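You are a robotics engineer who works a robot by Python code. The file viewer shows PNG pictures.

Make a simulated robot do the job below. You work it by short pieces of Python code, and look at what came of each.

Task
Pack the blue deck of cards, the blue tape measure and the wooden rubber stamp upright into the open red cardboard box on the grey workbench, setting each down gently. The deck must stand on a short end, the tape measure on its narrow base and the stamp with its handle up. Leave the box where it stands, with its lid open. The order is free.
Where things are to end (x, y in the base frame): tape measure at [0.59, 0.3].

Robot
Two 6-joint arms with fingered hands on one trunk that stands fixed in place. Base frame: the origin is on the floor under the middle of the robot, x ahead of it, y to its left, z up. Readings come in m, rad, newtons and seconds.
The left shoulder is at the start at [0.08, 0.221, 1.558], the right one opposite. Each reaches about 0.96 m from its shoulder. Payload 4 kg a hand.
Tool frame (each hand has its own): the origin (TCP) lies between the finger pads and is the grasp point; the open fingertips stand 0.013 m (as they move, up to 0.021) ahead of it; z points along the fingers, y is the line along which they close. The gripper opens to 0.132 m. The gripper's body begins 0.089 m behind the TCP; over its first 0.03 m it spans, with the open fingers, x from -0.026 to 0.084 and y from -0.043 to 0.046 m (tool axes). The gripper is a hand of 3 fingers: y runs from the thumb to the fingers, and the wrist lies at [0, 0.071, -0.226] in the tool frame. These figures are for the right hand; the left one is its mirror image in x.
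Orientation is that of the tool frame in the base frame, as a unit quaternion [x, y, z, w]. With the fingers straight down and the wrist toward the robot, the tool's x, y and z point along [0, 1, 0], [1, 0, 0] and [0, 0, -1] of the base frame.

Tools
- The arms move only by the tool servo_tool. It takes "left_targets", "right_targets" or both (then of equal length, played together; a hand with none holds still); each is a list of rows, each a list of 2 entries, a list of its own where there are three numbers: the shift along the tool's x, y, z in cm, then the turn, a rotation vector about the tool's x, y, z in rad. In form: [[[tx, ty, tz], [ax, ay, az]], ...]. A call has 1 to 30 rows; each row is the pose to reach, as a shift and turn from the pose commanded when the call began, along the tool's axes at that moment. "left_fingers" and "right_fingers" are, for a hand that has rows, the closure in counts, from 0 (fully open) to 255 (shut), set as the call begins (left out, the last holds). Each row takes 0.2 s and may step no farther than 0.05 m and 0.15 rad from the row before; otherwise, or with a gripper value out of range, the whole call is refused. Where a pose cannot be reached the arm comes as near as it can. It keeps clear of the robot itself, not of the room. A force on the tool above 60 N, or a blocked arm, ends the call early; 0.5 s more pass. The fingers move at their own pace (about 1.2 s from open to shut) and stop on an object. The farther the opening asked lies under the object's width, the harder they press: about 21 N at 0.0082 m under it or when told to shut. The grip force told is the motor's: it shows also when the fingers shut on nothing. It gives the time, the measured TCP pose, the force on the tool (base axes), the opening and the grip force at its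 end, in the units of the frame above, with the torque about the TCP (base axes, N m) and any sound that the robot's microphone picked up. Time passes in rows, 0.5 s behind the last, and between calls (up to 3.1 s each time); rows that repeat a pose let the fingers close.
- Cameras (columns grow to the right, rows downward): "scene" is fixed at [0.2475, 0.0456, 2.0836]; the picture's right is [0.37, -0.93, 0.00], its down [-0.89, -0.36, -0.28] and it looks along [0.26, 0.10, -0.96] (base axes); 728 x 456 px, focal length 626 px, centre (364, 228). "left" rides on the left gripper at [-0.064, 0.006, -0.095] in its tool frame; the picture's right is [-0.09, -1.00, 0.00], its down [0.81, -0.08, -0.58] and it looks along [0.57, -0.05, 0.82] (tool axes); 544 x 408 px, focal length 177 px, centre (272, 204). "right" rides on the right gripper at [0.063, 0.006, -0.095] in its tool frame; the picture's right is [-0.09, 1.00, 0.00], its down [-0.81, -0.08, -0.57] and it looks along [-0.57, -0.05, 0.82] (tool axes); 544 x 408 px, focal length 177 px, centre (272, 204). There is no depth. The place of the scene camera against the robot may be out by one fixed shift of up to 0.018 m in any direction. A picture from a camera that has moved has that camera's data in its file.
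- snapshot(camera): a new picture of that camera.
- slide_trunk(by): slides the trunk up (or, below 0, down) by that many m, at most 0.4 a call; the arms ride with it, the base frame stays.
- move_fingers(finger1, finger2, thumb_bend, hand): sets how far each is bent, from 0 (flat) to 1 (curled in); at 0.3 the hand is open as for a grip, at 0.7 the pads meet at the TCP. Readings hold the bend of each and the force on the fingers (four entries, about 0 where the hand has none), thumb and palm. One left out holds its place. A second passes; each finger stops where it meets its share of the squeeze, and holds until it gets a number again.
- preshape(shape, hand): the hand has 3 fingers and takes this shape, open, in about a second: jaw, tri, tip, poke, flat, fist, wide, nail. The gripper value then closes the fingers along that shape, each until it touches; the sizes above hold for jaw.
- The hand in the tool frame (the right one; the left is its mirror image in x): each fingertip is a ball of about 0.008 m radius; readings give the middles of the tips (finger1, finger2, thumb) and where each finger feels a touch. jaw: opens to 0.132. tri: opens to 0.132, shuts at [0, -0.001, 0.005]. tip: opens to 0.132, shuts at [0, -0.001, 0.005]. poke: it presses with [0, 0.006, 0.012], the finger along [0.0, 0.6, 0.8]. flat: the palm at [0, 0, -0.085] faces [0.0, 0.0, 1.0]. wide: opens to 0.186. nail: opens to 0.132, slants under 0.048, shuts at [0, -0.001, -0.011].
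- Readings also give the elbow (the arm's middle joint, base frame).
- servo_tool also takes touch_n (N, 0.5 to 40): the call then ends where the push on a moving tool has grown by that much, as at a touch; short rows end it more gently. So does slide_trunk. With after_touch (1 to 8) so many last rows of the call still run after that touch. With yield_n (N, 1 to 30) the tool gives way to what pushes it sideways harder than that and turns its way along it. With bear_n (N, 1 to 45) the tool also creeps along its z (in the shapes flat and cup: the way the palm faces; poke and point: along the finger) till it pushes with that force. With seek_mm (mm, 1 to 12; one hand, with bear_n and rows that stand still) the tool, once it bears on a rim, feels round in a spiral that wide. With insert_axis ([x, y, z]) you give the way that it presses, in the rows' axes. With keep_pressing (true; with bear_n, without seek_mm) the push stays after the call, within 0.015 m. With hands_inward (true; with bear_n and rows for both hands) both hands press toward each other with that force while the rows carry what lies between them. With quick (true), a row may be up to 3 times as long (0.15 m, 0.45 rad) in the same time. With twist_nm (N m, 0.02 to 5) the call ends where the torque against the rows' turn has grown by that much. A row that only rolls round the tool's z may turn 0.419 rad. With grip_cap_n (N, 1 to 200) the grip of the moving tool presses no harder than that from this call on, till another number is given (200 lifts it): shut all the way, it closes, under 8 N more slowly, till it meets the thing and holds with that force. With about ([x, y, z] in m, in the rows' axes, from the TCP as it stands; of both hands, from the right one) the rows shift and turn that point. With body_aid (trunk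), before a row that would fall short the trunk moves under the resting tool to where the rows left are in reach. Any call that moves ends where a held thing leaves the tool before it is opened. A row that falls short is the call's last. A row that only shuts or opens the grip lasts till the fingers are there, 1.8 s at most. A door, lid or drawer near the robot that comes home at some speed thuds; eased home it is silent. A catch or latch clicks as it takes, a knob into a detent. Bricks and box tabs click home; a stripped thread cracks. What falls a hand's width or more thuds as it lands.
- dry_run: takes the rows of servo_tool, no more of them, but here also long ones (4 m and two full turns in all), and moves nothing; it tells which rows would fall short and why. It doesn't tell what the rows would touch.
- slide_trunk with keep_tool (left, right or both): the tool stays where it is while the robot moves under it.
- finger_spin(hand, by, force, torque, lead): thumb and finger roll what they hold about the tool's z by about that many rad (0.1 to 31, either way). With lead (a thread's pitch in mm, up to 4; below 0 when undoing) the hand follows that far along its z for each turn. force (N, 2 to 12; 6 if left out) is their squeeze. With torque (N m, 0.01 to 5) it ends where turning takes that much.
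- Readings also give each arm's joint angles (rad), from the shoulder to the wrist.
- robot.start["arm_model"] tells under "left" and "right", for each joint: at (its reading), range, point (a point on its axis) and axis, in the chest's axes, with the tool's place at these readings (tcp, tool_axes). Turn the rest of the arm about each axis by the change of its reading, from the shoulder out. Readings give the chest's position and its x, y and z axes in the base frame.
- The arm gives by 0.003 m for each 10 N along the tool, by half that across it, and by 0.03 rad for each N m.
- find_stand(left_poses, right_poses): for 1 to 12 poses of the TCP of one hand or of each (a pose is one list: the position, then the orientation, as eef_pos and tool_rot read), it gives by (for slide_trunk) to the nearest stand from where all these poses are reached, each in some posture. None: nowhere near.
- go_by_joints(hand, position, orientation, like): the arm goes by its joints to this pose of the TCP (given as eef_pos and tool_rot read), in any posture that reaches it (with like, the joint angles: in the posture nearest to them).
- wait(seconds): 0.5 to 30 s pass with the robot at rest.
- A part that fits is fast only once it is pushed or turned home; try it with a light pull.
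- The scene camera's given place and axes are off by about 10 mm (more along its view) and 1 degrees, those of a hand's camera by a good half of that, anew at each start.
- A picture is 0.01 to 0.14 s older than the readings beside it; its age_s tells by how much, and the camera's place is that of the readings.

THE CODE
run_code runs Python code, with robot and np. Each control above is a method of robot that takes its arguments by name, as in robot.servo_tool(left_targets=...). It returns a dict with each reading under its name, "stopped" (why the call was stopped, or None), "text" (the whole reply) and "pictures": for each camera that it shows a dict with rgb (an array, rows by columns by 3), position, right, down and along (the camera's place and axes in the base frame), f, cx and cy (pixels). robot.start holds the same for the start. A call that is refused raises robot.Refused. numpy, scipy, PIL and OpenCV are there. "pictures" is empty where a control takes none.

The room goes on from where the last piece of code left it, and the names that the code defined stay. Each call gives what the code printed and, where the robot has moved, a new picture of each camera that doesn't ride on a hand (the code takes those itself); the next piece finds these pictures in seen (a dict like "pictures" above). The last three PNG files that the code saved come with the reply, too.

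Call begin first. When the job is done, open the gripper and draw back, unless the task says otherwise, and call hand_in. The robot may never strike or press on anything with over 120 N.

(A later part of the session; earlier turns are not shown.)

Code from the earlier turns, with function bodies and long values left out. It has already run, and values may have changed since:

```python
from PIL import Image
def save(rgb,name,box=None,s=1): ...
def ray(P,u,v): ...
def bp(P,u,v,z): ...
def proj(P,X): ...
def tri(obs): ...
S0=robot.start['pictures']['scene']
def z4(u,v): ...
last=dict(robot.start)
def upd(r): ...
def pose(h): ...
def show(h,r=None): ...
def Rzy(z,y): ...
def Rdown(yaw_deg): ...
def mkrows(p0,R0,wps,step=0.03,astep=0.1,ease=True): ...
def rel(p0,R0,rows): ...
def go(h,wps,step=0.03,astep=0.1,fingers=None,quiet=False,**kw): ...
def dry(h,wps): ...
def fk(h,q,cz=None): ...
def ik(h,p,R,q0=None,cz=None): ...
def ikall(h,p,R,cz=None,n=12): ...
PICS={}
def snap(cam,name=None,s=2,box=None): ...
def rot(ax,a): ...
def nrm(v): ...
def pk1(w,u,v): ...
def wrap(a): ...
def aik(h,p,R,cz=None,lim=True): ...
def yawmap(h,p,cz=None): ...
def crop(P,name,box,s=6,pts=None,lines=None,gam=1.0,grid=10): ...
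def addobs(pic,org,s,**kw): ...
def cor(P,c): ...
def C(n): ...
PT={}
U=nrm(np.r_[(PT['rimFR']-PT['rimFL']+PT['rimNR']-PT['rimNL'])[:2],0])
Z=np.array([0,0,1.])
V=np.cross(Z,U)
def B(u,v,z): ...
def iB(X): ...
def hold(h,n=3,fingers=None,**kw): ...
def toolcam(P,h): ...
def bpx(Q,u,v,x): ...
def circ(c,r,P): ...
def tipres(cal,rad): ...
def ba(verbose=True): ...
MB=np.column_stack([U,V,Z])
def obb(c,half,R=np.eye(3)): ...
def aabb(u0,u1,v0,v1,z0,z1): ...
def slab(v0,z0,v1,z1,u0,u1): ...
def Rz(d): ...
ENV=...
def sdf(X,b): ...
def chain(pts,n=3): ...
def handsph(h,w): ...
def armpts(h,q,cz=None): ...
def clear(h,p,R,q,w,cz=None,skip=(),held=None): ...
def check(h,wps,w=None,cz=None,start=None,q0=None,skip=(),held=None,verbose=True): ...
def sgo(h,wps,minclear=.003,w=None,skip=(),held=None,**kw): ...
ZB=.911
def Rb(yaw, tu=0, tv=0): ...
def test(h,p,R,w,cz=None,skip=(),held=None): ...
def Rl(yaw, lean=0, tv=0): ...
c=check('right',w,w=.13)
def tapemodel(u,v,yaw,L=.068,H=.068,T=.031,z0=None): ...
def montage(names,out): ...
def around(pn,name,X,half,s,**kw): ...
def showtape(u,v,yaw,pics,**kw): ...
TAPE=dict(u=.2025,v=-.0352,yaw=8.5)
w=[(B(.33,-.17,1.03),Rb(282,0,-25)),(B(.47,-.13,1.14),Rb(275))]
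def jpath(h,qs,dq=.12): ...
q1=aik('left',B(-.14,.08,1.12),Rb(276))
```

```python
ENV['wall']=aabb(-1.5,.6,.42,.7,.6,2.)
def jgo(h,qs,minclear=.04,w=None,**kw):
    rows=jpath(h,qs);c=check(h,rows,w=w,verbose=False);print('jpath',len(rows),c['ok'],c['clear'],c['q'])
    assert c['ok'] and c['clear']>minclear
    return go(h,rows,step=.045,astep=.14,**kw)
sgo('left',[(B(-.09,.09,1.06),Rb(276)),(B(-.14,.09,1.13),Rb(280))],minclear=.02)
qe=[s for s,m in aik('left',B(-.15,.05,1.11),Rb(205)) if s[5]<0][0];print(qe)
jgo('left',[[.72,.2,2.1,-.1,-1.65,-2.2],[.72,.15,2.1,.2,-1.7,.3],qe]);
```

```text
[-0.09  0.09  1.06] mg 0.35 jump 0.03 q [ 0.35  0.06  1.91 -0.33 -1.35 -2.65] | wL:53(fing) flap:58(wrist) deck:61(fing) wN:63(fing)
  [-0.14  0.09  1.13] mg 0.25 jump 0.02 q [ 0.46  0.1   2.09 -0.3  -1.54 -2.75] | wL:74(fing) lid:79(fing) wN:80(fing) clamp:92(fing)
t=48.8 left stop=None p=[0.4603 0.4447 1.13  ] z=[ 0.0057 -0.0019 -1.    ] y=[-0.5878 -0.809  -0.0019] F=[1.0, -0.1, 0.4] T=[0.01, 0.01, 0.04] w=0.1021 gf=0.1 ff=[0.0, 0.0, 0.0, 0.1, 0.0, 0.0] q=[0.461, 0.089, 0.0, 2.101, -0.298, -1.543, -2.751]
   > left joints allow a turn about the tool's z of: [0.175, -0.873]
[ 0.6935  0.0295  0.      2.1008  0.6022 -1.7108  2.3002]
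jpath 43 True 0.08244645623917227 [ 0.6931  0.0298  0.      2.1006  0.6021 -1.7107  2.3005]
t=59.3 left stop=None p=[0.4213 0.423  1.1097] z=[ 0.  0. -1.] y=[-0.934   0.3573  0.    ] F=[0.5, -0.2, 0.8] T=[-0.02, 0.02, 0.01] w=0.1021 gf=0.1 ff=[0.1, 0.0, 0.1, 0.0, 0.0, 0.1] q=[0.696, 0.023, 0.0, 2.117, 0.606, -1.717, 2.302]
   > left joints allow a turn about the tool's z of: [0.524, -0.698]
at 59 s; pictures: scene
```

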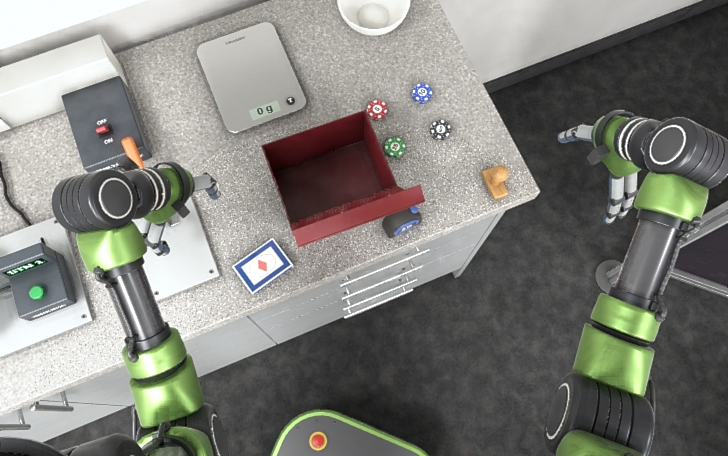

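```python
Rg=Rl(187.5,40);tipc=B(TAPE['u'],TAPE['v'],ZB+.028);pg=tipc-Rg[:,2]*.0046
wT=[(B(-.13,-.04,1.03),Rl(175,15)),(B(-.07,-.13,1.0),Rl(160,35)),(B(.06,-.16,.99),Rl(162,40)),(B(.19,-.14,.99),Rl(180,40)),(pg-Rg[:,2]*.05,Rg),(pg,Rg)]
for dz in(-.06,-.1,-.14):
    print(dz);p,R=pose('left')
    check('left',wT,w=.095,cz=1.5585+dz,start=(p-Z*.03,R),skip=['tape'])
dry('left',wT)
```

```text
-0.06
  [-0.13 -0.04  1.03] mg 0.23 jump 0.07 q [ 0.62 -0.3   2.33  0.69 -1.69  1.74] | clamp:56(fing) lid:63(fing) wL:71(fing) wN:71(fing)
  [-0.07 -0.13  1.  ] mg 0.17 jump 0.06 q [ 0.27 -0.72  2.38  0.7  -1.08  1.34] | lid:50(body) flap:54(body) deck:75(fing) bench:77(fing)
  [ 0.06 -0.16  0.99] mg 0.19 jump 0.08 q [-0.48 -0.49  2.21 -0.02 -0.77  2.25] | lid:72(body) deck:75(fing) flap:75(body) bench:78(fing)
  [ 0.19 -0.14  0.99] mg 0.17 jump 0.06 q [-0.65 -0.04  1.84 -0.49 -0.98  2.83] | lid:77(body) flap:82(body) bench:84(fing) deck:112(fing)
  [ 0.207 -0.07   0.981] mg 0.15 jump 0.02 q [-0.52  0.09  1.67 -0.5  -0.94  2.85] | lid:21(body) flap:45(body) bench:50(fing) wN:57(fing)
  [ 0.203 -0.038  0.943] mg 0.15 jump 0.02 q [-0.44  0.1   1.54 -0.48 -0.8   2.84] | bench:12(fing) lid:13(body) wN:26(fing) wR:41(body)
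-0.1
  [-0.13 -0.04  1.03] mg 0.12 jump 0.17 q [ 0.62 -0.25  2.42  0.7  -1.8   1.83] | clamp:56(fing) lid:63(fing) wL:71(fing) wN:71(fing)
  [-0.07 -0.13  1.  ] mg 0.06 jump 0.07 q [ 0.27 -0.71  2.49  0.67 -1.17  1.43] | lid:50(body) flap:54(body) deck:75(fing) bench:77(fing)
  [ 0.06 -0.16  0.99] mg 0.08 jump 0.08 q [-0.48 -0.48  2.32 -0.02 -0.89  2.25] | lid:72(body) deck:75(fing) flap:75(body) bench:78(fing)
  [ 0.19 -0.14  0.99] mg 0.23 jump 0.05 q [-0.65 -0.02  1.94 -0.46 -1.08  2.77] | lid:77(body) flap:82(body) bench:84(fing) deck:112(fing)
  [ 0.207 -0.07   0.981] mg 0.22 jump 0.02 q [-0.52  0.1   1.77 -0.47 -1.04  2.79] | lid:21(body) flap:45(body) bench:50(fing) wN:57(fing)
  [ 0.203 -0.038  0.943] mg 0.22 jump 0.02 q [-0.44  0.1   1.65 -0.44 -0.91  2.77] | bench:12(fing) lid:13(body) wN:26(fing) wR:41(body)
-0.14
  [-0.13 -0.04  1.03] mg 0.02 jump 0.27 q [ 0.62 -0.17  2.49  0.73 -1.91  1.93] | clamp:56(fing) lid:63(fing) wL:71(fing) wN:71(fing)
  [-0.07 -0.13  1.  ] mg -0.04 jump 0.07 q [ 0.27 -0.69  2.6   0.64 -1.28  1.51] | lid:50(body) flap:54(body) deck:75(fing) bench:77(fing)
  [ 0.06 -0.16  0.99] mg -0.03 jump 0.08 q [-0.48 -0.45  2.42 -0.02 -1.03  2.25] | lid:72(body) deck:75(fing) flap:75(body) bench:78(fing)
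  [ 0.19 -0.14  0.99] mg 0.16 jump 0.05 q [-0.65  0.01  2.02 -0.44 -1.19  2.71] | lid:77(body) flap:82(body) bench:84(fing) deck:112(fing)
  [ 0.207 -0.07   0.981] mg 0.27 jump 0.02 q [-0.52  0.13  1.86 -0.44 -1.14  2.73] | lid:21(body) flap:45(body) bench:50(fing) wN:57(fing)
  [ 0.203 -0.038  0.943] mg 0.27 jump 0.02 q [-0.44  0.12  1.75 -0.41 -1.01  2.71] | bench:12(fing) lid:13(body) wN:26(fing) wR:41(body)
left hand would fall short: row 2, 3, 4, 5, 6 (row 2: the arm would meet the robot's body; short by 0.084 m and 0.332 rad; another posture of the arm reaches the last pose; with body_aid the robot looks for a place from which the rows are in reach)
left fingertips at the last pose, as now bent (base frame): [[0.569, 0.157, 0.947], [0.558, 0.143, 0.931], [0.655, 0.077, 0.94]]
at 59 s; pictures: scene
```

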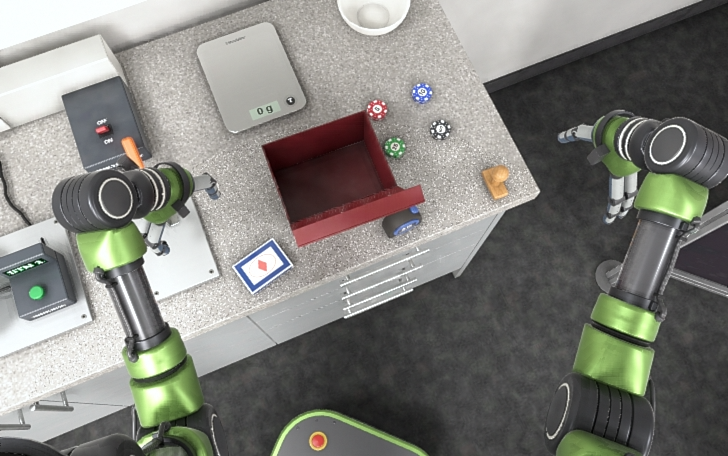

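```python
WL=np.array([0,.071,-.226])
def byw(u,v,z,R): return (B(u,v,z)-R@WL,R)
def route(vw,le,zw):
    return [byw(-.21,-.03,1.27,Rl(190,10)),byw(-.14,-.11,zw+.03,Rl(175,le*.7)),byw(-.07,vw+.015,zw,Rl(170,le)),byw(.0,vw,zw,Rl(170,le)),byw(.07,vw-.02,zw,Rl(175,le+5)),(B(.19,-.10,.985),Rl(183,38))]
for vw,le,zw in[(-.19,20,1.2),(-.2,25,1.19),(-.21,20,1.19),(-.22,30,1.18)]:
    print(vw,le,zw);w=route(vw,le,zw);check('left',w,w=.095,skip=['tape']);dry('left',w)
```

```text
-0.19 20 1.2
  [-0.147  0.021  1.047] mg 0.31 jump 0.06 q [ 0.67 -0.16  2.1   0.62 -1.56  1.9 ] | clamp:44(fing) wL:82(fing) lid:84(fing) wN:85(fing)
  [-0.065 -0.062  1.011] mg 0.43 jump 0.03 q [ 0.35 -0.35  2.14  0.6  -1.35  1.81] | lid:17(body) flap:30(wrist) wN:40(fing) wL:40(fing)
  [ 0.013 -0.111  0.988] mg 0.43 jump 0.04 q [-0.04 -0.39  2.08  0.43 -1.04  1.98] | lid:-13(body) flap:21(wrist) deck:61(fing) wN:63(fing)
  [ 0.083 -0.126  0.988] mg 0.50 jump 0.03 q [-0.25 -0.26  1.98  0.28 -1.    2.23] | lid:12(body) flap:36(body) bench:66(fing) deck:67(fing)
  [ 0.149 -0.121  0.995] mg 0.50 jump 0.04 q [-0.41 -0.12  1.85  0.01 -0.93  2.5 ] | lid:23(body) flap:34(body) bench:72(fing) wN:96(fing)
  [ 0.19  -0.1    0.985] mg 0.13 jump 0.09 q [-0.55 -0.    1.63 -0.48 -0.81  2.87] | lid:30(body) flap:36(body) bench:60(fing) wN:83(fing)
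every row is in reach
left fingertips at the last pose, as now bent (base frame): [[0.519, 0.126, 0.989], [0.507, 0.112, 0.973], [0.599, 0.04, 0.982]]
-0.2 25 1.19
  [-0.147  0.021  1.047] mg 0.31 jump 0.06 q [ 0.67 -0.16  2.1   0.62 -1.56  1.9 ] | clamp:44(fing) wL:82(fing) lid:84(fing) wN:85(fing)
  [-0.063 -0.048  1.004] mg 0.45 jump 0.03 q [ 0.35 -0.35  2.11  0.59 -1.28  1.76] | lid:17(body) flap:32(wrist) wN:34(fing) wL:35(fing)
  [ 0.017 -0.103  0.985] mg 0.46 jump 0.04 q [-0.07 -0.41  2.06  0.39 -0.94  1.96] | lid:-13(body) flap:24(wrist) wN:50(fing) wL:52(fing)
  [ 0.087 -0.118  0.985] mg 0.51 jump 0.04 q [-0.28 -0.28  1.96  0.21 -0.91  2.23] | lid:16(body) flap:38(body) bench:60(fing) deck:62(fing)
  [ 0.151 -0.114  0.994] mg 0.48 jump 0.05 q [-0.44 -0.13  1.83 -0.08 -0.86  2.52] | lid:27(body) flap:37(body) bench:66(fing) wN:88(fing)
  [ 0.19  -0.1    0.985] mg 0.13 jump 0.08 q [-0.55 -0.    1.63 -0.48 -0.81  2.87] | lid:34(body) flap:40(body) bench:60(fing) wN:83(fing)
every row is in reach
left fingertips at the last pose, as now bent (base frame): [[0.519, 0.126, 0.989], [0.507, 0.112, 0.973], [0.599, 0.04, 0.982]]
-0.21 20 1.19
  [-0.147  0.021  1.047] mg 0.31 jump 0.06 q [ 0.67 -0.16  2.1   0.62 -1.56  1.9 ] | clamp:44(fing) wL:82(fing) lid:84(fing) wN:85(fing)
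  [-0.065 -0.062  1.001] mg 0.45 jump 0.03 q [ 0.35 -0.35  2.11  0.6  -1.33  1.8 ] | lid:18(body) flap:34(wrist) wN:40(fing) wL:40(fing)
  [ 0.013 -0.131  0.978] mg 0.45 jump 0.04 q [-0.11 -0.42  2.07  0.4  -0.98  2.03] | lid:-13(body) flap:29(wrist) deck:54(fing) bench:63(fing)
  [ 0.083 -0.146  0.978] mg 0.50 jump 0.04 q [-0.31 -0.29  1.98  0.24 -0.95  2.29] | lid:34(body) flap:50(body) bench:64(fing) deck:75(fing)
  [ 0.149 -0.141  0.985] mg 0.43 jump 0.04 q [-0.47 -0.14  1.84 -0.04 -0.9   2.57] | lid:45(body) flap:54(body) bench:71(fing) deck:107(fing)
  [ 0.19  -0.1    0.985] mg 0.13 jump 0.08 q [-0.55 -0.    1.63 -0.48 -0.81  2.87] | lid:41(body) flap:51(body) bench:60(fing) wN:83(fing)
every row is in reach
left fingertips at the last pose, as now bent (base frame): [[0.519, 0.126, 0.989], [0.507, 0.112, 0.973], [0.599, 0.04, 0.982]]
-0.22 30 1.18
  [-0.147  0.021  1.047] mg 0.31 jump 0.06 q [ 0.67 -0.16  2.1   0.62 -1.56  1.9 ] | clamp:44(fing) wL:82(fing) lid:84(fing) wN:85(fing)
  [-0.062 -0.036  0.999] mg 0.46 jump 0.03 q [ 0.35 -0.35  2.08  0.59 -1.21  1.71] | lid:16(body) wN:27(fing) wL:28(fing) flap:35(wrist)
  [ 0.02  -0.106  0.984] mg 0.48 jump 0.05 q [-0.14 -0.44  2.06  0.31 -0.82  1.99] | lid:-12(body) flap:29(wrist) wN:38(fing) wL:39(fing)
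  [ 0.09  -0.121  0.984] mg 0.52 jump 0.04 q [-0.35 -0.3   1.96  0.1  -0.81  2.28] | lid:29(body) flap:42(body) bench:59(fing) deck:64(fing)
  [ 0.152 -0.117  0.995] mg 0.40 jump 0.05 q [-0.49 -0.15  1.82 -0.22 -0.81  2.6 ] | lid:41(body) flap:47(body) bench:66(fing) wN:91(fing)
  [ 0.19  -0.1    0.985] mg 0.13 jump 0.06 q [-0.55 -0.    1.63 -0.48 -0.81  2.87] | lid:41(body) flap:48(body) bench:60(fing) wN:83(fing)
every row is in reach
left fingertips at the last pose, as now bent (base frame): [[0.519, 0.126, 0.989], [0.507, 0.112, 0.973], [0.599, 0.04, 0.982]]
at 59 s; pictures: scene
```

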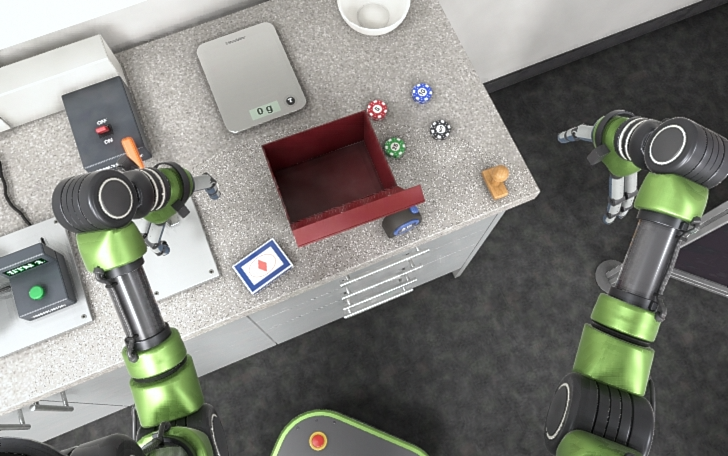

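```python
def route(a,b,le,yaw,zw):
    return [byw(-.22,-.04,1.26,Rl(190,5)),byw(-.18,a,zw+.02,Rl(yaw+5,le*.5)),byw(-.12,(a+b)/2-.015,zw,Rl(yaw,le*.8)),byw(-.05,b,zw,Rl(yaw,le)),byw(.06,b-.01,zw,Rl(172,le+10)),(B(.19,-.115,.985),Rl(180,36))]
for a in[(-.12,-.215,15,170,1.2),(-.14,-.225,20,170,1.19),(-.14,-.225,20,155,1.19)]:
    print(a);w=route(*a);check('left',w,w=.095,skip=['tape']);dry('left',w)
```

```text
(-0.12, -0.215, 15, 170, 1.2)
  [-0.153 -0.008  1.035] mg 0.30 jump 0.04 q [ 0.7  -0.2   2.1   0.65 -1.61  1.91] | clamp:63(fing) lid:84(fing) wL:86(fing) wN:86(fing)
  [-0.107 -0.097  0.996] mg 0.40 jump 0.02 q [ 0.49 -0.41  2.15  0.66 -1.48  1.74] | lid:56(body) deck:68(fing) bench:73(fing) clamp:75(fing)
  [-0.042 -0.149  0.979] mg 0.41 jump 0.05 q [ 0.11 -0.5   2.15  0.56 -1.18  1.89] | lid:28(body) flap:51(body) deck:64(fing) bench:68(fing)
  [ 0.03  -0.17   0.982] mg 0.42 jump 0.05 q [-0.23 -0.41  2.1   0.35 -1.02  2.22] | lid:45(body) flap:57(body) bench:72(fing) deck:77(fing)
  [ 0.144 -0.14   0.995] mg 0.48 jump 0.03 q [-0.44 -0.16  1.89  0.03 -0.93  2.47] | lid:42(body) flap:45(body) bench:84(fing) deck:109(fing)
  [ 0.19  -0.115  0.985] mg 0.19 jump 0.08 q [-0.55 -0.03  1.66 -0.4  -0.81  2.81] | lid:44(body) flap:46(body) bench:66(fing) wN:95(fing)
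left hand would fall short: row 3, 4, 5 (row 3: the arm would meet the robot's body; short by 0.067 m and 0.087 rad; another posture of the arm reaches the last pose; with body_aid the robot looks for a place from which the rows are in reach)
left fingertips at the last pose, as now bent (base frame): [[0.511, 0.117, 0.989], [0.498, 0.104, 0.974], [0.586, 0.027, 0.982]]
(-0.14, -0.225, 20, 170, 1.19)
  [-0.153 -0.008  1.035] mg 0.30 jump 0.04 q [ 0.7  -0.2   2.1   0.65 -1.61  1.91] | clamp:63(fing) lid:84(fing) wL:86(fing) wN:86(fing)
  [-0.106 -0.107  0.987] mg 0.41 jump 0.03 q [ 0.47 -0.47  2.16  0.66 -1.39  1.7 ] | lid:56(body) deck:65(fing) bench:66(fing) clamp:75(fing)
  [-0.039 -0.148  0.973] mg 0.40 jump 0.05 q [ 0.06 -0.53  2.14  0.53 -1.07  1.88] | lid:37(body) flap:56(body) deck:62(fing) bench:63(fing)
  [ 0.033 -0.161  0.978] mg 0.43 jump 0.05 q [-0.27 -0.43  2.08  0.28 -0.93  2.22] | lid:53(body) flap:63(body) bench:68(fing) deck:74(fing)
  [ 0.146 -0.133  0.994] mg 0.50 jump 0.03 q [-0.47 -0.17  1.87 -0.07 -0.86  2.5 ] | lid:47(body) flap:49(body) bench:78(fing) deck:102(fing)
  [ 0.19  -0.115  0.985] mg 0.19 jump 0.07 q [-0.55 -0.03  1.66 -0.4  -0.81  2.81] | lid:47(body) flap:50(body) bench:66(fing) wN:95(fing)
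left hand would fall short: row 2, 3, 4, 5, 6 (row 2: the arm would meet the robot's body; short by 0.012 m and 0.035 rad; another posture of the arm reaches the last pose; with body_aid the robot looks for a place from which the rows are in reach)
left fingertips at the last pose, as now bent (base frame): [[0.511, 0.117, 0.989], [0.498, 0.104, 0.974], [0.586, 0.027, 0.982]]
(-0.14, -0.225, 20, 155, 1.19)
  [-0.153 -0.008  1.035] mg 0.30 jump 0.04 q [ 0.7  -0.2   2.1   0.65 -1.61  1.91] | clamp:63(fing) lid:84(fing) wL:86(fing) wN:86(fing)
  [-0.1   -0.127  0.987] mg 0.40 jump 0.03 q [ 0.47 -0.47  2.16  0.71 -1.56  1.5 ] | lid:49(body) flap:64(body) bench:67(fing) deck:69(fing)
  [-0.029 -0.171  0.973] mg 0.40 jump 0.05 q [ 0.06 -0.53  2.14  0.64 -1.21  1.64] | lid:48(body) flap:60(body) deck:64(fing) bench:66(fing)
  [ 0.047 -0.185  0.978] mg 0.43 jump 0.05 q [-0.27 -0.43  2.08  0.47 -1.02  1.93] | lid:65(body) flap:71(body) bench:74(fing) deck:86(fing)
  [ 0.146 -0.133  0.994] mg 0.50 jump 0.05 q [-0.47 -0.17  1.87 -0.07 -0.86  2.5 ] | lid:47(body) flap:49(body) bench:80(fing) wN:105(fing)
  [ 0.19  -0.115  0.985] mg 0.19 jump 0.07 q [-0.55 -0.03  1.66 -0.4  -0.81  2.81] | lid:47(body) flap:50(body) bench:66(fing) wN:95(fing)
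left hand would fall short: row 2, 3, 4, 5, 6 (row 2: the arm would meet the robot's body; short by 0.014 m and 0.052 rad; another posture of the arm reaches the last pose; with body_aid the robot looks for a place from which the rows are in reach)
left fingertips at the last pose, as now bent (base frame): [[0.511, 0.117, 0.989], [0.498, 0.104, 0.974], [0.586, 0.027, 0.982]]
at 59 s; pictures: scene
```

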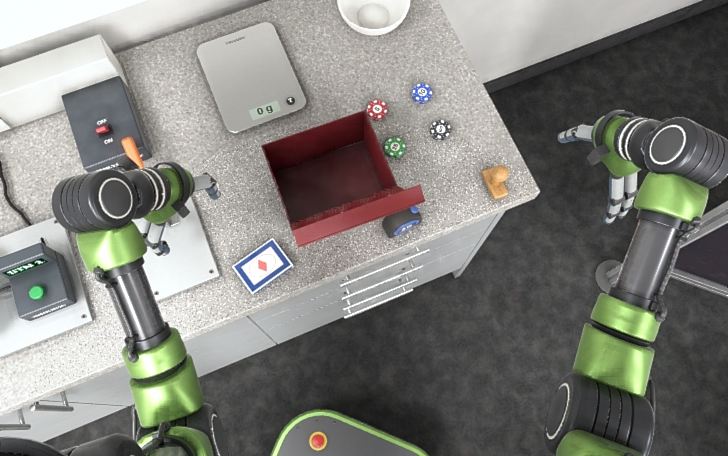

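```python
import itertools
def arcpose(az,rad,zw,yaw,le):
    sh=iB(fk('left',last['left_joint angles'])[2][1]);a=np.radians(az)
    return byw(sh[0]+rad*np.cos(a),sh[1]+rad*np.sin(a),zw,Rl(yaw,le))
tape_held=np.array([[x,y,z,.017] for x,y,z in[(0,0,0)]])
res=[]
for rad,zw,yaw,le in itertools.product((.235,.25,.265),(1.16,1.19,1.22),(120,140,160,180,200),(0,15,30,45)):
    mc=9;mg_=9;q1=9;zt=9
    for az in(75,65,55,45,35,25):
        p,R=arcpose(az,rad,zw,yaw,le);s=[x for x in aik('left',p,R,lim=False) if x[0][5]<0]
        q,mg=s[0];mg_=min(mg_,mg);q1=min(q1,q[1]);zt=min(zt,p[2])
        mc=min(mc,min(v[0] for k,v in clear('left',p,R,q,.085).items()))
    if q1>-.415 and mg_>.08 and zt>.975:res.append((round(mc,3),rad,zw,yaw,le,round(q1,2),round(mg_,2),round(zt,3)))
for r in sorted(res,reverse=True)[:12]:print([float(x) for x in r])
```

```text
[0.031, 0.235, 1.19, 120.0, 30.0, -0.4, 0.19, 0.994]
[0.03, 0.235, 1.22, 160.0, 0.0, -0.39, 0.25, 0.994]
[0.022, 0.235, 1.22, 140.0, 15.0, -0.39, 0.22, 1.002]
[0.02, 0.235, 1.16, 120.0, 45.0, -0.39, 0.37, 1.0]
[0.018, 0.25, 1.19, 120.0, 30.0, -0.35, 0.19, 0.994]
[0.017, 0.25, 1.22, 160.0, 0.0, -0.35, 0.24, 0.994]
[0.017, 0.235, 1.22, 120.0, 30.0, -0.39, 0.14, 1.024]
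[0.009, 0.25, 1.22, 140.0, 15.0, -0.35, 0.21, 1.002]
[0.009, 0.235, 1.22, 180.0, 0.0, -0.39, 0.34, 0.994]
[0.009, 0.235, 1.19, 140.0, 30.0, -0.39, 0.46, 0.994]
[0.008, 0.25, 1.16, 120.0, 45.0, -0.35, 0.36, 1.0]
[0.005, 0.265, 1.19, 120.0, 30.0, -0.31, 0.18, 0.994]
at 59 s; pictures: none, as the robot has not moved
```

```python
ARC=[arcpose(84,.28,1.255,185,0),arcpose(72,.24,1.215,163,0),arcpose(60,.233,1.215,158,0),arcpose(48,.233,1.215,158,0),arcpose(37,.237,1.21,158,3),arcpose(26,.28,1.2,165,16),(B(.17,-.135,.99),Rl(178,33))]
c=check('left',ARC,w=.095)
p0,R0=pose('left');t=robot.dry_run(left_targets=rel(p0,R0,ARC))['text'];print(t)
if c['ok'] and c['clear']>.02 and 'every row' in t:
    go('left',ARC,step=.02,astep=.07,fingers=70)
    snap('left','L5');snap('right','R6')
```

```text
[-0.141 -0.054  1.029] mg 0.29 jump 0.03 q [ 0.66 -0.25  2.14  0.69 -1.69  1.92] | lid:72(fing) clamp:77(fing) wL:81(fing) wN:81(fing)
  [-0.099 -0.131  0.989] mg 0.31 jump 0.03 q [ 0.45 -0.38  2.12  0.7  -1.68  1.69] | lid:39(body) flap:68(body) bench:68(fing) deck:73(fing)
  [-0.059 -0.164  0.989] mg 0.34 jump 0.04 q [ 0.24 -0.4   2.13  0.69 -1.6   1.78] | lid:32(body) flap:56(body) bench:69(fing) deck:72(fing)
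  [-0.02  -0.192  0.989] mg 0.43 jump 0.04 q [ 0.03 -0.4   2.13  0.65 -1.47  1.94] | lid:42(body) flap:55(wrist) bench:83(fing) deck:86(fing)
  [ 0.018 -0.212  0.984] mg 0.44 jump 0.04 q [-0.16 -0.39  2.11  0.58 -1.32  2.06] | lid:52(body) flap:57(wrist) bench:101(fing) deck:116(fing)
  [ 0.095 -0.174  0.983] mg 0.47 jump 0.03 q [-0.35 -0.27  1.99  0.31 -1.04  2.26] | lid:57(body) flap:62(body) bench:87(fing) tape:124(fing)
  [ 0.17  -0.135  0.99 ] mg 0.25 jump 0.07 q [-0.56 -0.09  1.77 -0.3  -0.85  2.75] | lid:57(body) flap:60(body) tape:77(fing) bench:81(fing)
every row is in reach
left fingertips at the last pose, as now bent (base frame): [[0.485, 0.119, 0.993], [0.471, 0.106, 0.979], [0.556, 0.025, 0.987]]
t=67.8 left stop=None p=[0.5119 0.0665 0.9893] z=[ 0.4013  0.3729 -0.8366] y=[-0.6691  0.7431  0.0103] F=[-0.1, -0.2, -0.3] T=[0.01, -0.02, 0.03] w=0.0957 gf=0.0 ff=[0.1, 0.0, 0.0, 0.1, 0.1, 0.0] q=[-0.565, -0.098, 0.0, 1.775, -0.312, -0.859, 2.754]
   > left joints allow a turn about the tool's z of: [1.92, 0.0]
at 68 s; pictures: scene, L5.png, R6.png
```

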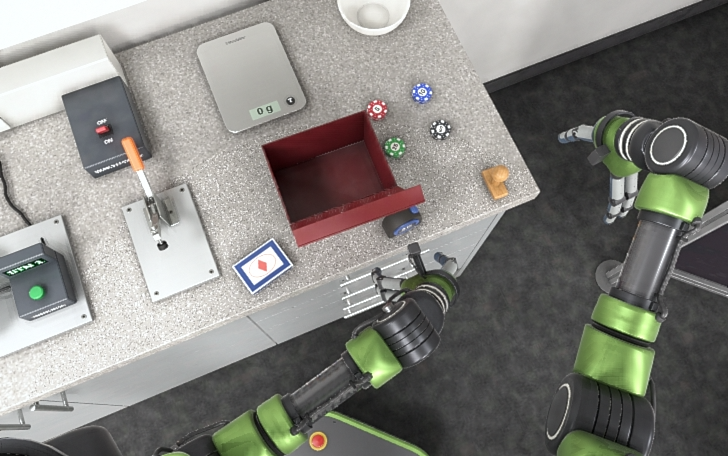

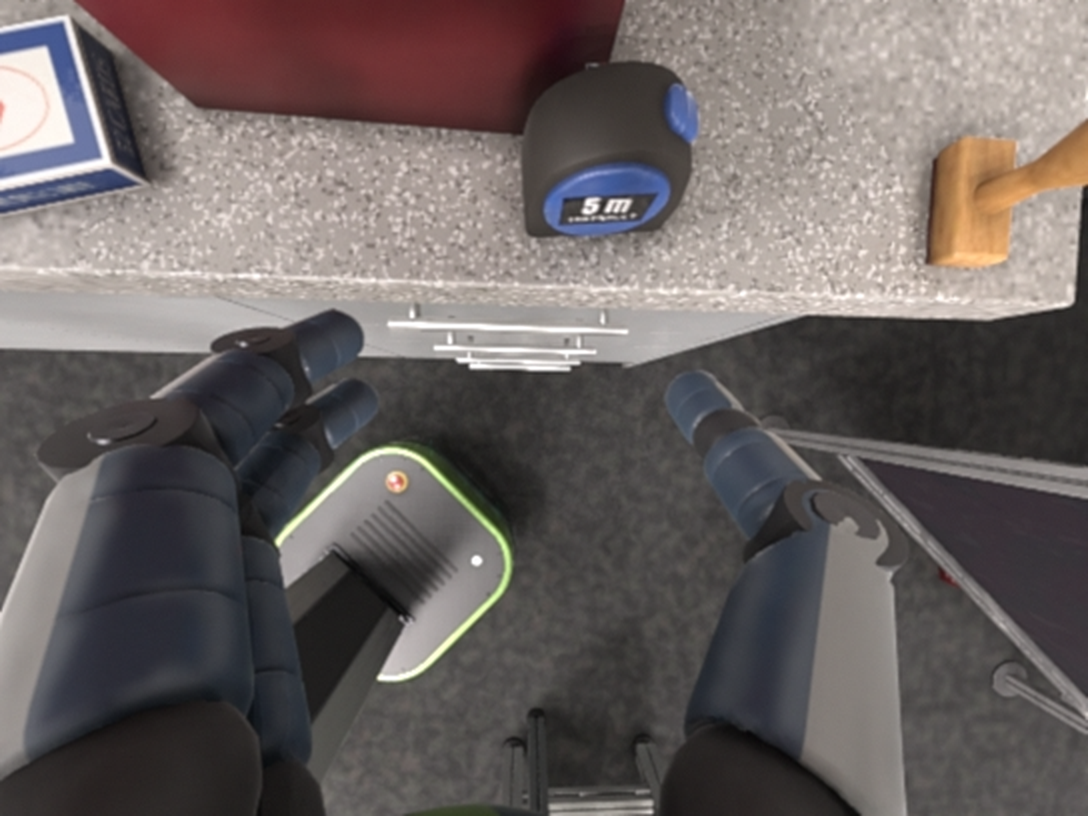

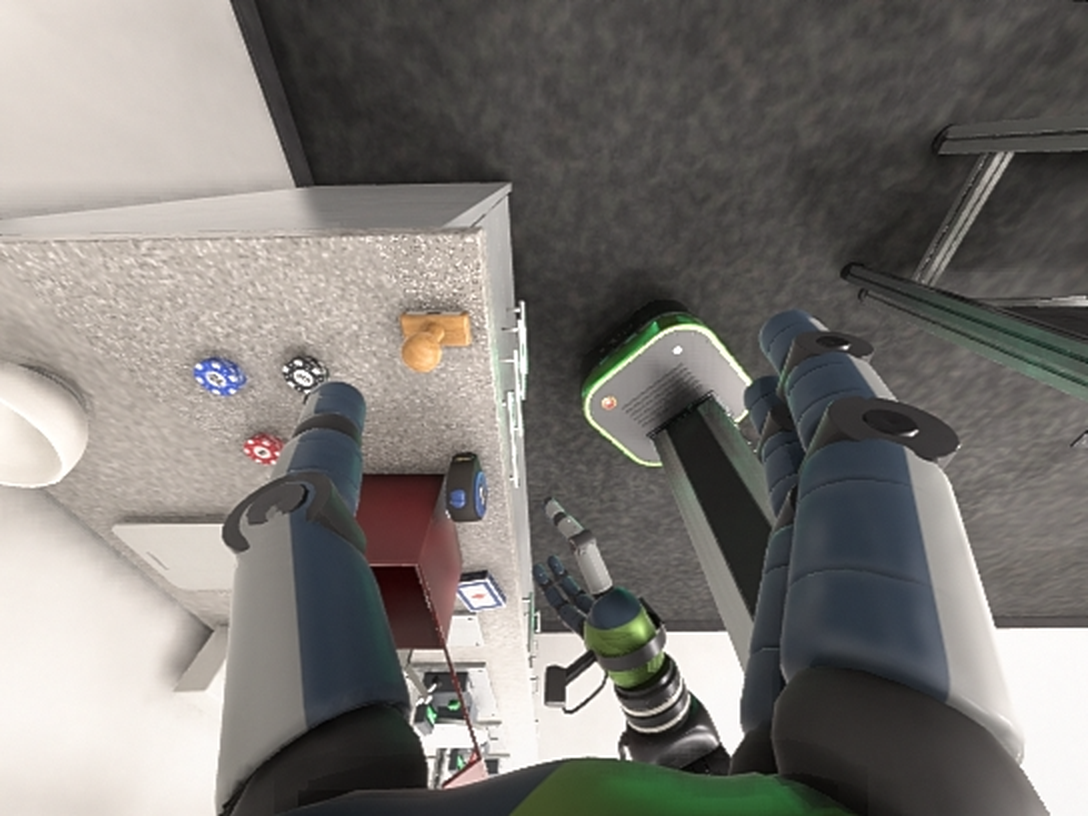

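```python
def handpts(h,w=None):
    p,R=pose(h);S,N=handsph(h,last[h+'_gripper_width'] if w is None else w);return S[:,:3]@R.T+p,S[:,3],N
def boxlines(b):
    c,R,hf=b;P_=[c+R@(hf*np.array(s)) for s in itertools.product((-1,1),repeat=3)]
    return [(P_[i],P_[j]) for i in range(8) for j in range(i) if bin(i^j).count('1')==1]
def handlines(h,P,kinds=('body','wrist')):
    X,r,N=handpts(h);ls=[]
    for x,rr,n in zip(X,r,N):
        if n in kinds: c=circ(x,rr,P);ls+=list(zip(c[:-1],c[1:]))
    return ls
crop(C('R6'),'c',(200,220,390,400),5,lines=handlines('left',C('R6'))+boxlines(ENV['lid']))
showtape(TAPE['u'],TAPE['v'],TAPE['yaw'],[('L5',60,6),('R6',30,12)],L=.069,H=.067,T=.03)
```

```text
at 68 s; pictures: c.png, a.png
```

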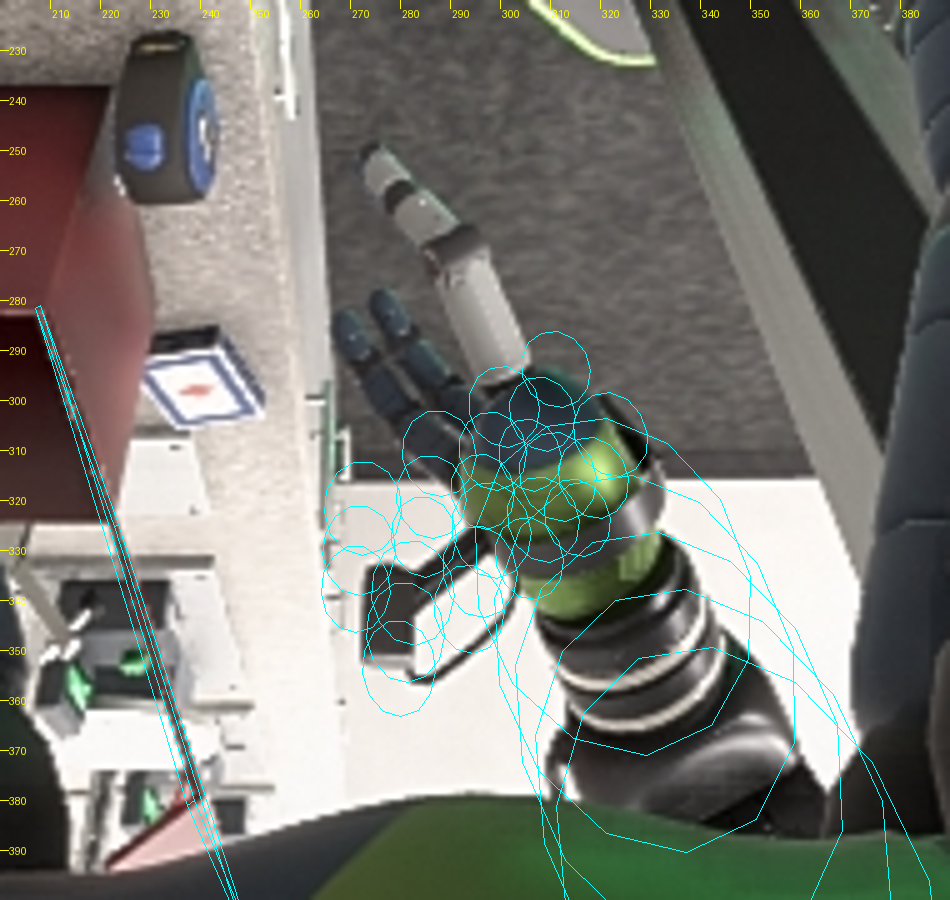

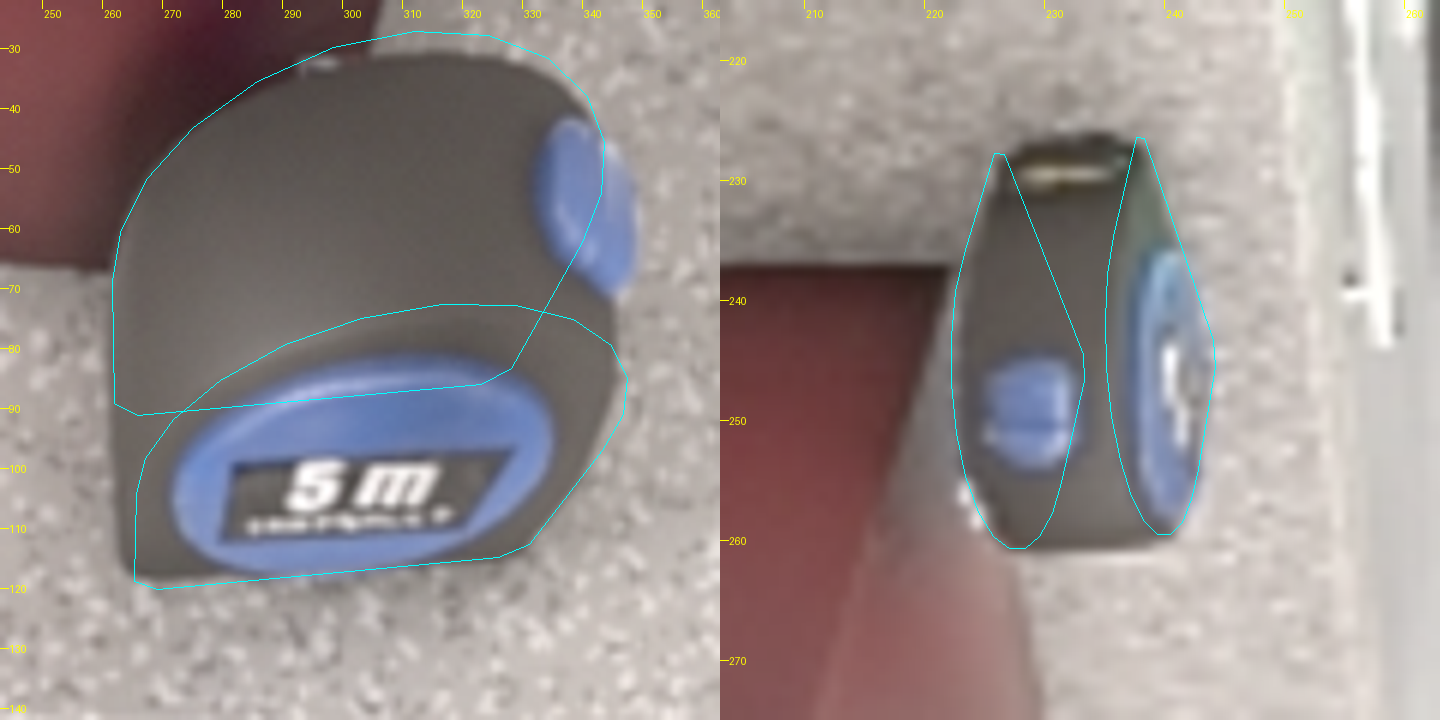

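```python
r=upd(robot.slide_trunk(by=-.06,keep_tool='both'));show('left',r);show('right');print(last['chest position'])
TAPE=dict(u=.2015,v=-.0352,yaw=8)
Rg=Rl(188,41);tipc=B(TAPE['u'],TAPE['v'],ZB+.0285);pg=tipc-Rg[:,2]*.0046
w=[(B(.2,-.11,1.0),Rl(186,40)),(pg-Rg[:,2]*.045,Rg)]
sgo('left',w,minclear=.01,skip=['tape'],step=.015,astep=.05)
go('left',[(pg-Rg[:,2]*.045,Rg)])
snap('left','L6');snap('right','R7')
showtape(TAPE['u'],TAPE['v'],TAPE['yaw'],[('L6',110,4),('R7',55,8)],L=.069,H=.067,T=.03)
```

```text
t=69.5 left stop=None p=[0.5118 0.067  0.9892] z=[ 0.4013  0.3729 -0.8366] y=[-0.6691  0.7431  0.0103] F=[0.6, 1.4, 0.6] T=[-0.04, 0.02, -0.03] w=0.0957 gf=0.0 ff=[0.1, 0.0, 0.1, 0.0, 0.1, 0.1] q=[-0.564, -0.086, 0.0, 1.939, -0.274, -1.023, 2.69]
t=69.5 right stop=None p=[ 0.7241 -0.147   1.1412] z=[ 0.0058  0.0042 -1.    ] y=[-0.6527 -0.7576 -0.007 ] F=[1.4, 0.5, -0.8] T=[0.01, -0.01, -0.01] w=0.1319 gf=0.1 ff=[0.1, 0.0, 0.0, 0.1, 0.1, 0.0] q=[-0.035, 0.714, 0.0, 1.353, 0.494, -1.543, 2.435]
[0.0042, -0.0002, 1.4979]
  [ 0.2  -0.11  1.  ] mg 0.13 jump 0.05 q [-0.6   0.04  1.78 -0.53 -1.02  2.87] | lid:46(body) flap:52(body) bench:78(fing) wN:96(fing)
  [ 0.206 -0.067  0.977] mg 0.13 jump 0.03 q [-0.52  0.09  1.65 -0.53 -0.93  2.87] | lid:23(body) flap:46(body) bench:46(fing) wN:55(fing)
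t=71.6 left stop=None p=[0.5867 0.0866 0.9759] z=[ 0.4018  0.5106 -0.7602] y=[-0.7896  0.6136 -0.0051] F=[0.2, -0.1, 0.0] T=[-0.01, 0.0, -0.02] w=0.0958 gf=0.0 ff=[0.0, 0.1, 0.1, 0.0, 0.1, 0.0] q=[-0.525, 0.08, 0.0, 1.662, -0.534, -0.927, 2.878]
   > left joints allow a turn about the tool's z of: [1.92, 0.0]
t=72.1 left stop=None p=[0.5859 0.0878 0.9774] z=[ 0.3997  0.5184 -0.756 ] y=[-0.7892  0.6141  0.0037] F=[0.3, 0.4, 0.0] T=[0.0, -0.03, -0.02] w=0.0958 gf=0.0 ff=[0.0, 0.0, 0.0, 0.0, 0.2, 0.0] q=[-0.525, 0.082, 0.0, 1.663, -0.534, -0.935, 2.871]
   > left joints allow a turn about the tool's z of: [1.92, 0.0]
at 72 s; pictures: scene, L6.png, R7.png, a.png
```

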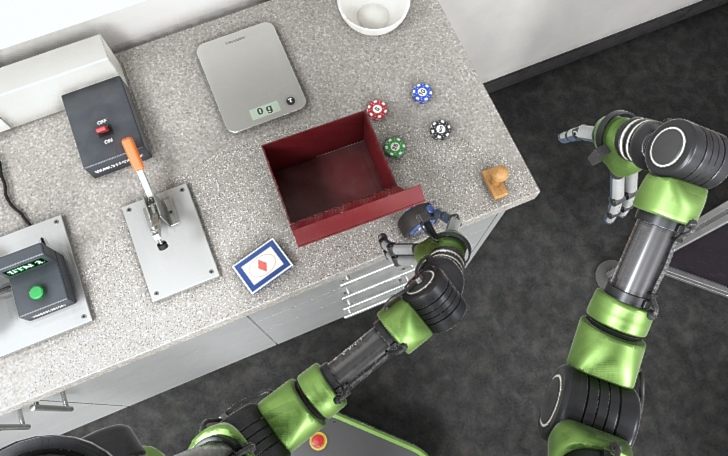

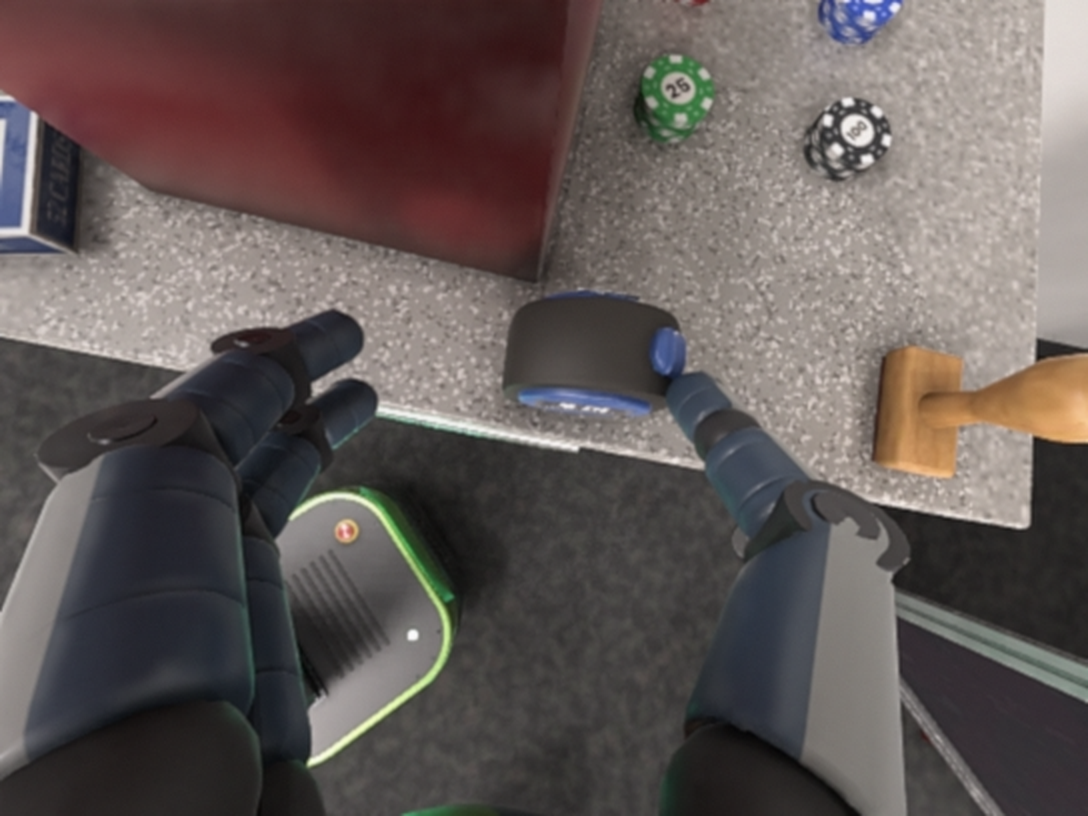

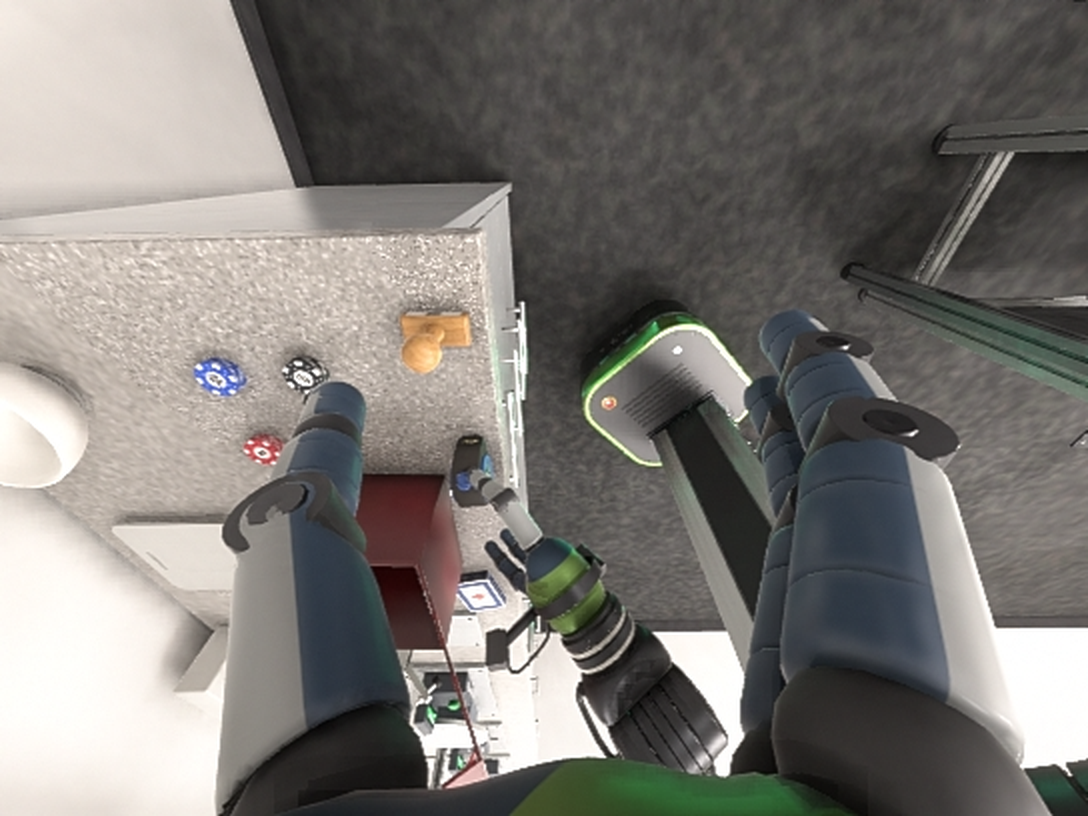

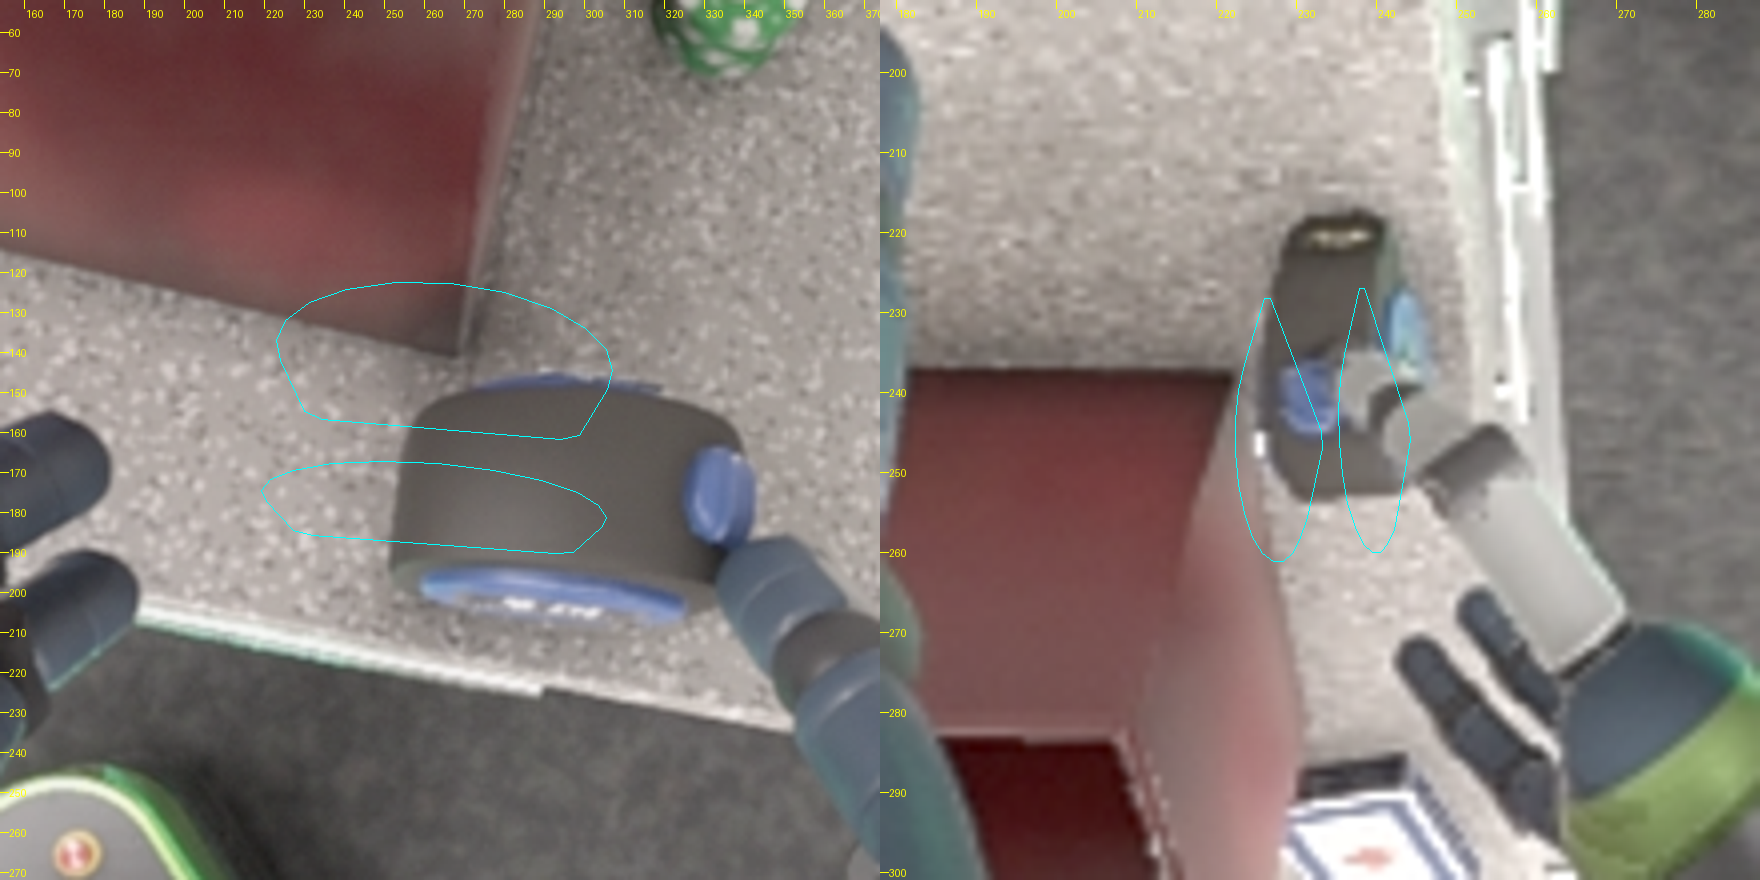

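```python
PICS['S1']=seen['scene']
r=upd(robot.wait(seconds=2));show('left',r)
PICS['S2']=snap('scene');PICS['L7']=snap('left');PICS['R8']=snap('right')
d=np.abs(PICS['S2']['rgb'].astype(float)-S0['rgb'].astype(float)).mean(2)
save(np.vstack([np.hstack([S0['rgb'][70:310,210:550],PICS['S2']['rgb'][70:310,210:550]]),np.hstack([np.repeat(np.clip(d*3,0,255)[70:310,210:550,None],3,2),PICS['S1']['rgb'][70:310,210:550]])]),'c.png',s=2)
print(np.abs(PICS['L7']['rgb'].astype(float)-PICS['L6']['rgb'])[140:215,245:345].mean())
X,e=tri([(C('L7'),333.5,175.5),(C('R8'),231,241),(C('S2'),429.3,207.5)]);print('lock now',iB(X),e,'was',iB(PT['lock']))
print('box corner',iB(bp(C('L7'),268,141,ZB)),iB(bp(C('R8'),223,237.3,ZB)))
showtape(.226,-.046,5,[('L7',70,6),('R8',35,12)],L=.069,H=.067,T=.03)
```

```text
t=74.1 left stop=None p=[0.5859 0.0875 0.977 ] z=[ 0.3997  0.5184 -0.756 ] y=[-0.7892  0.6141  0.0037] F=[0.3, -0.2, -0.1] T=[-0.01, -0.03, -0.01] w=0.0958 gf=0.0 ff=[0.1, 0.1, 0.0, 0.0, 0.4, 0.0] q=[-0.525, 0.082, 0.0, 1.662, -0.536, -0.934, 2.873]
3.880533333333333
lock now [ 0.251  -0.0412  0.9735] [array([ 1.6, -3.4]), array([ 0.2, -0.2]), array([0.1, 1.1])] was [ 0.2247 -0.0323  0.9729]
box corner [ 0.199  -0.0008  0.911 ] [ 0.1981 -0.0014  0.911 ]
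at 74 s; pictures: scene, c.png, a.png
```

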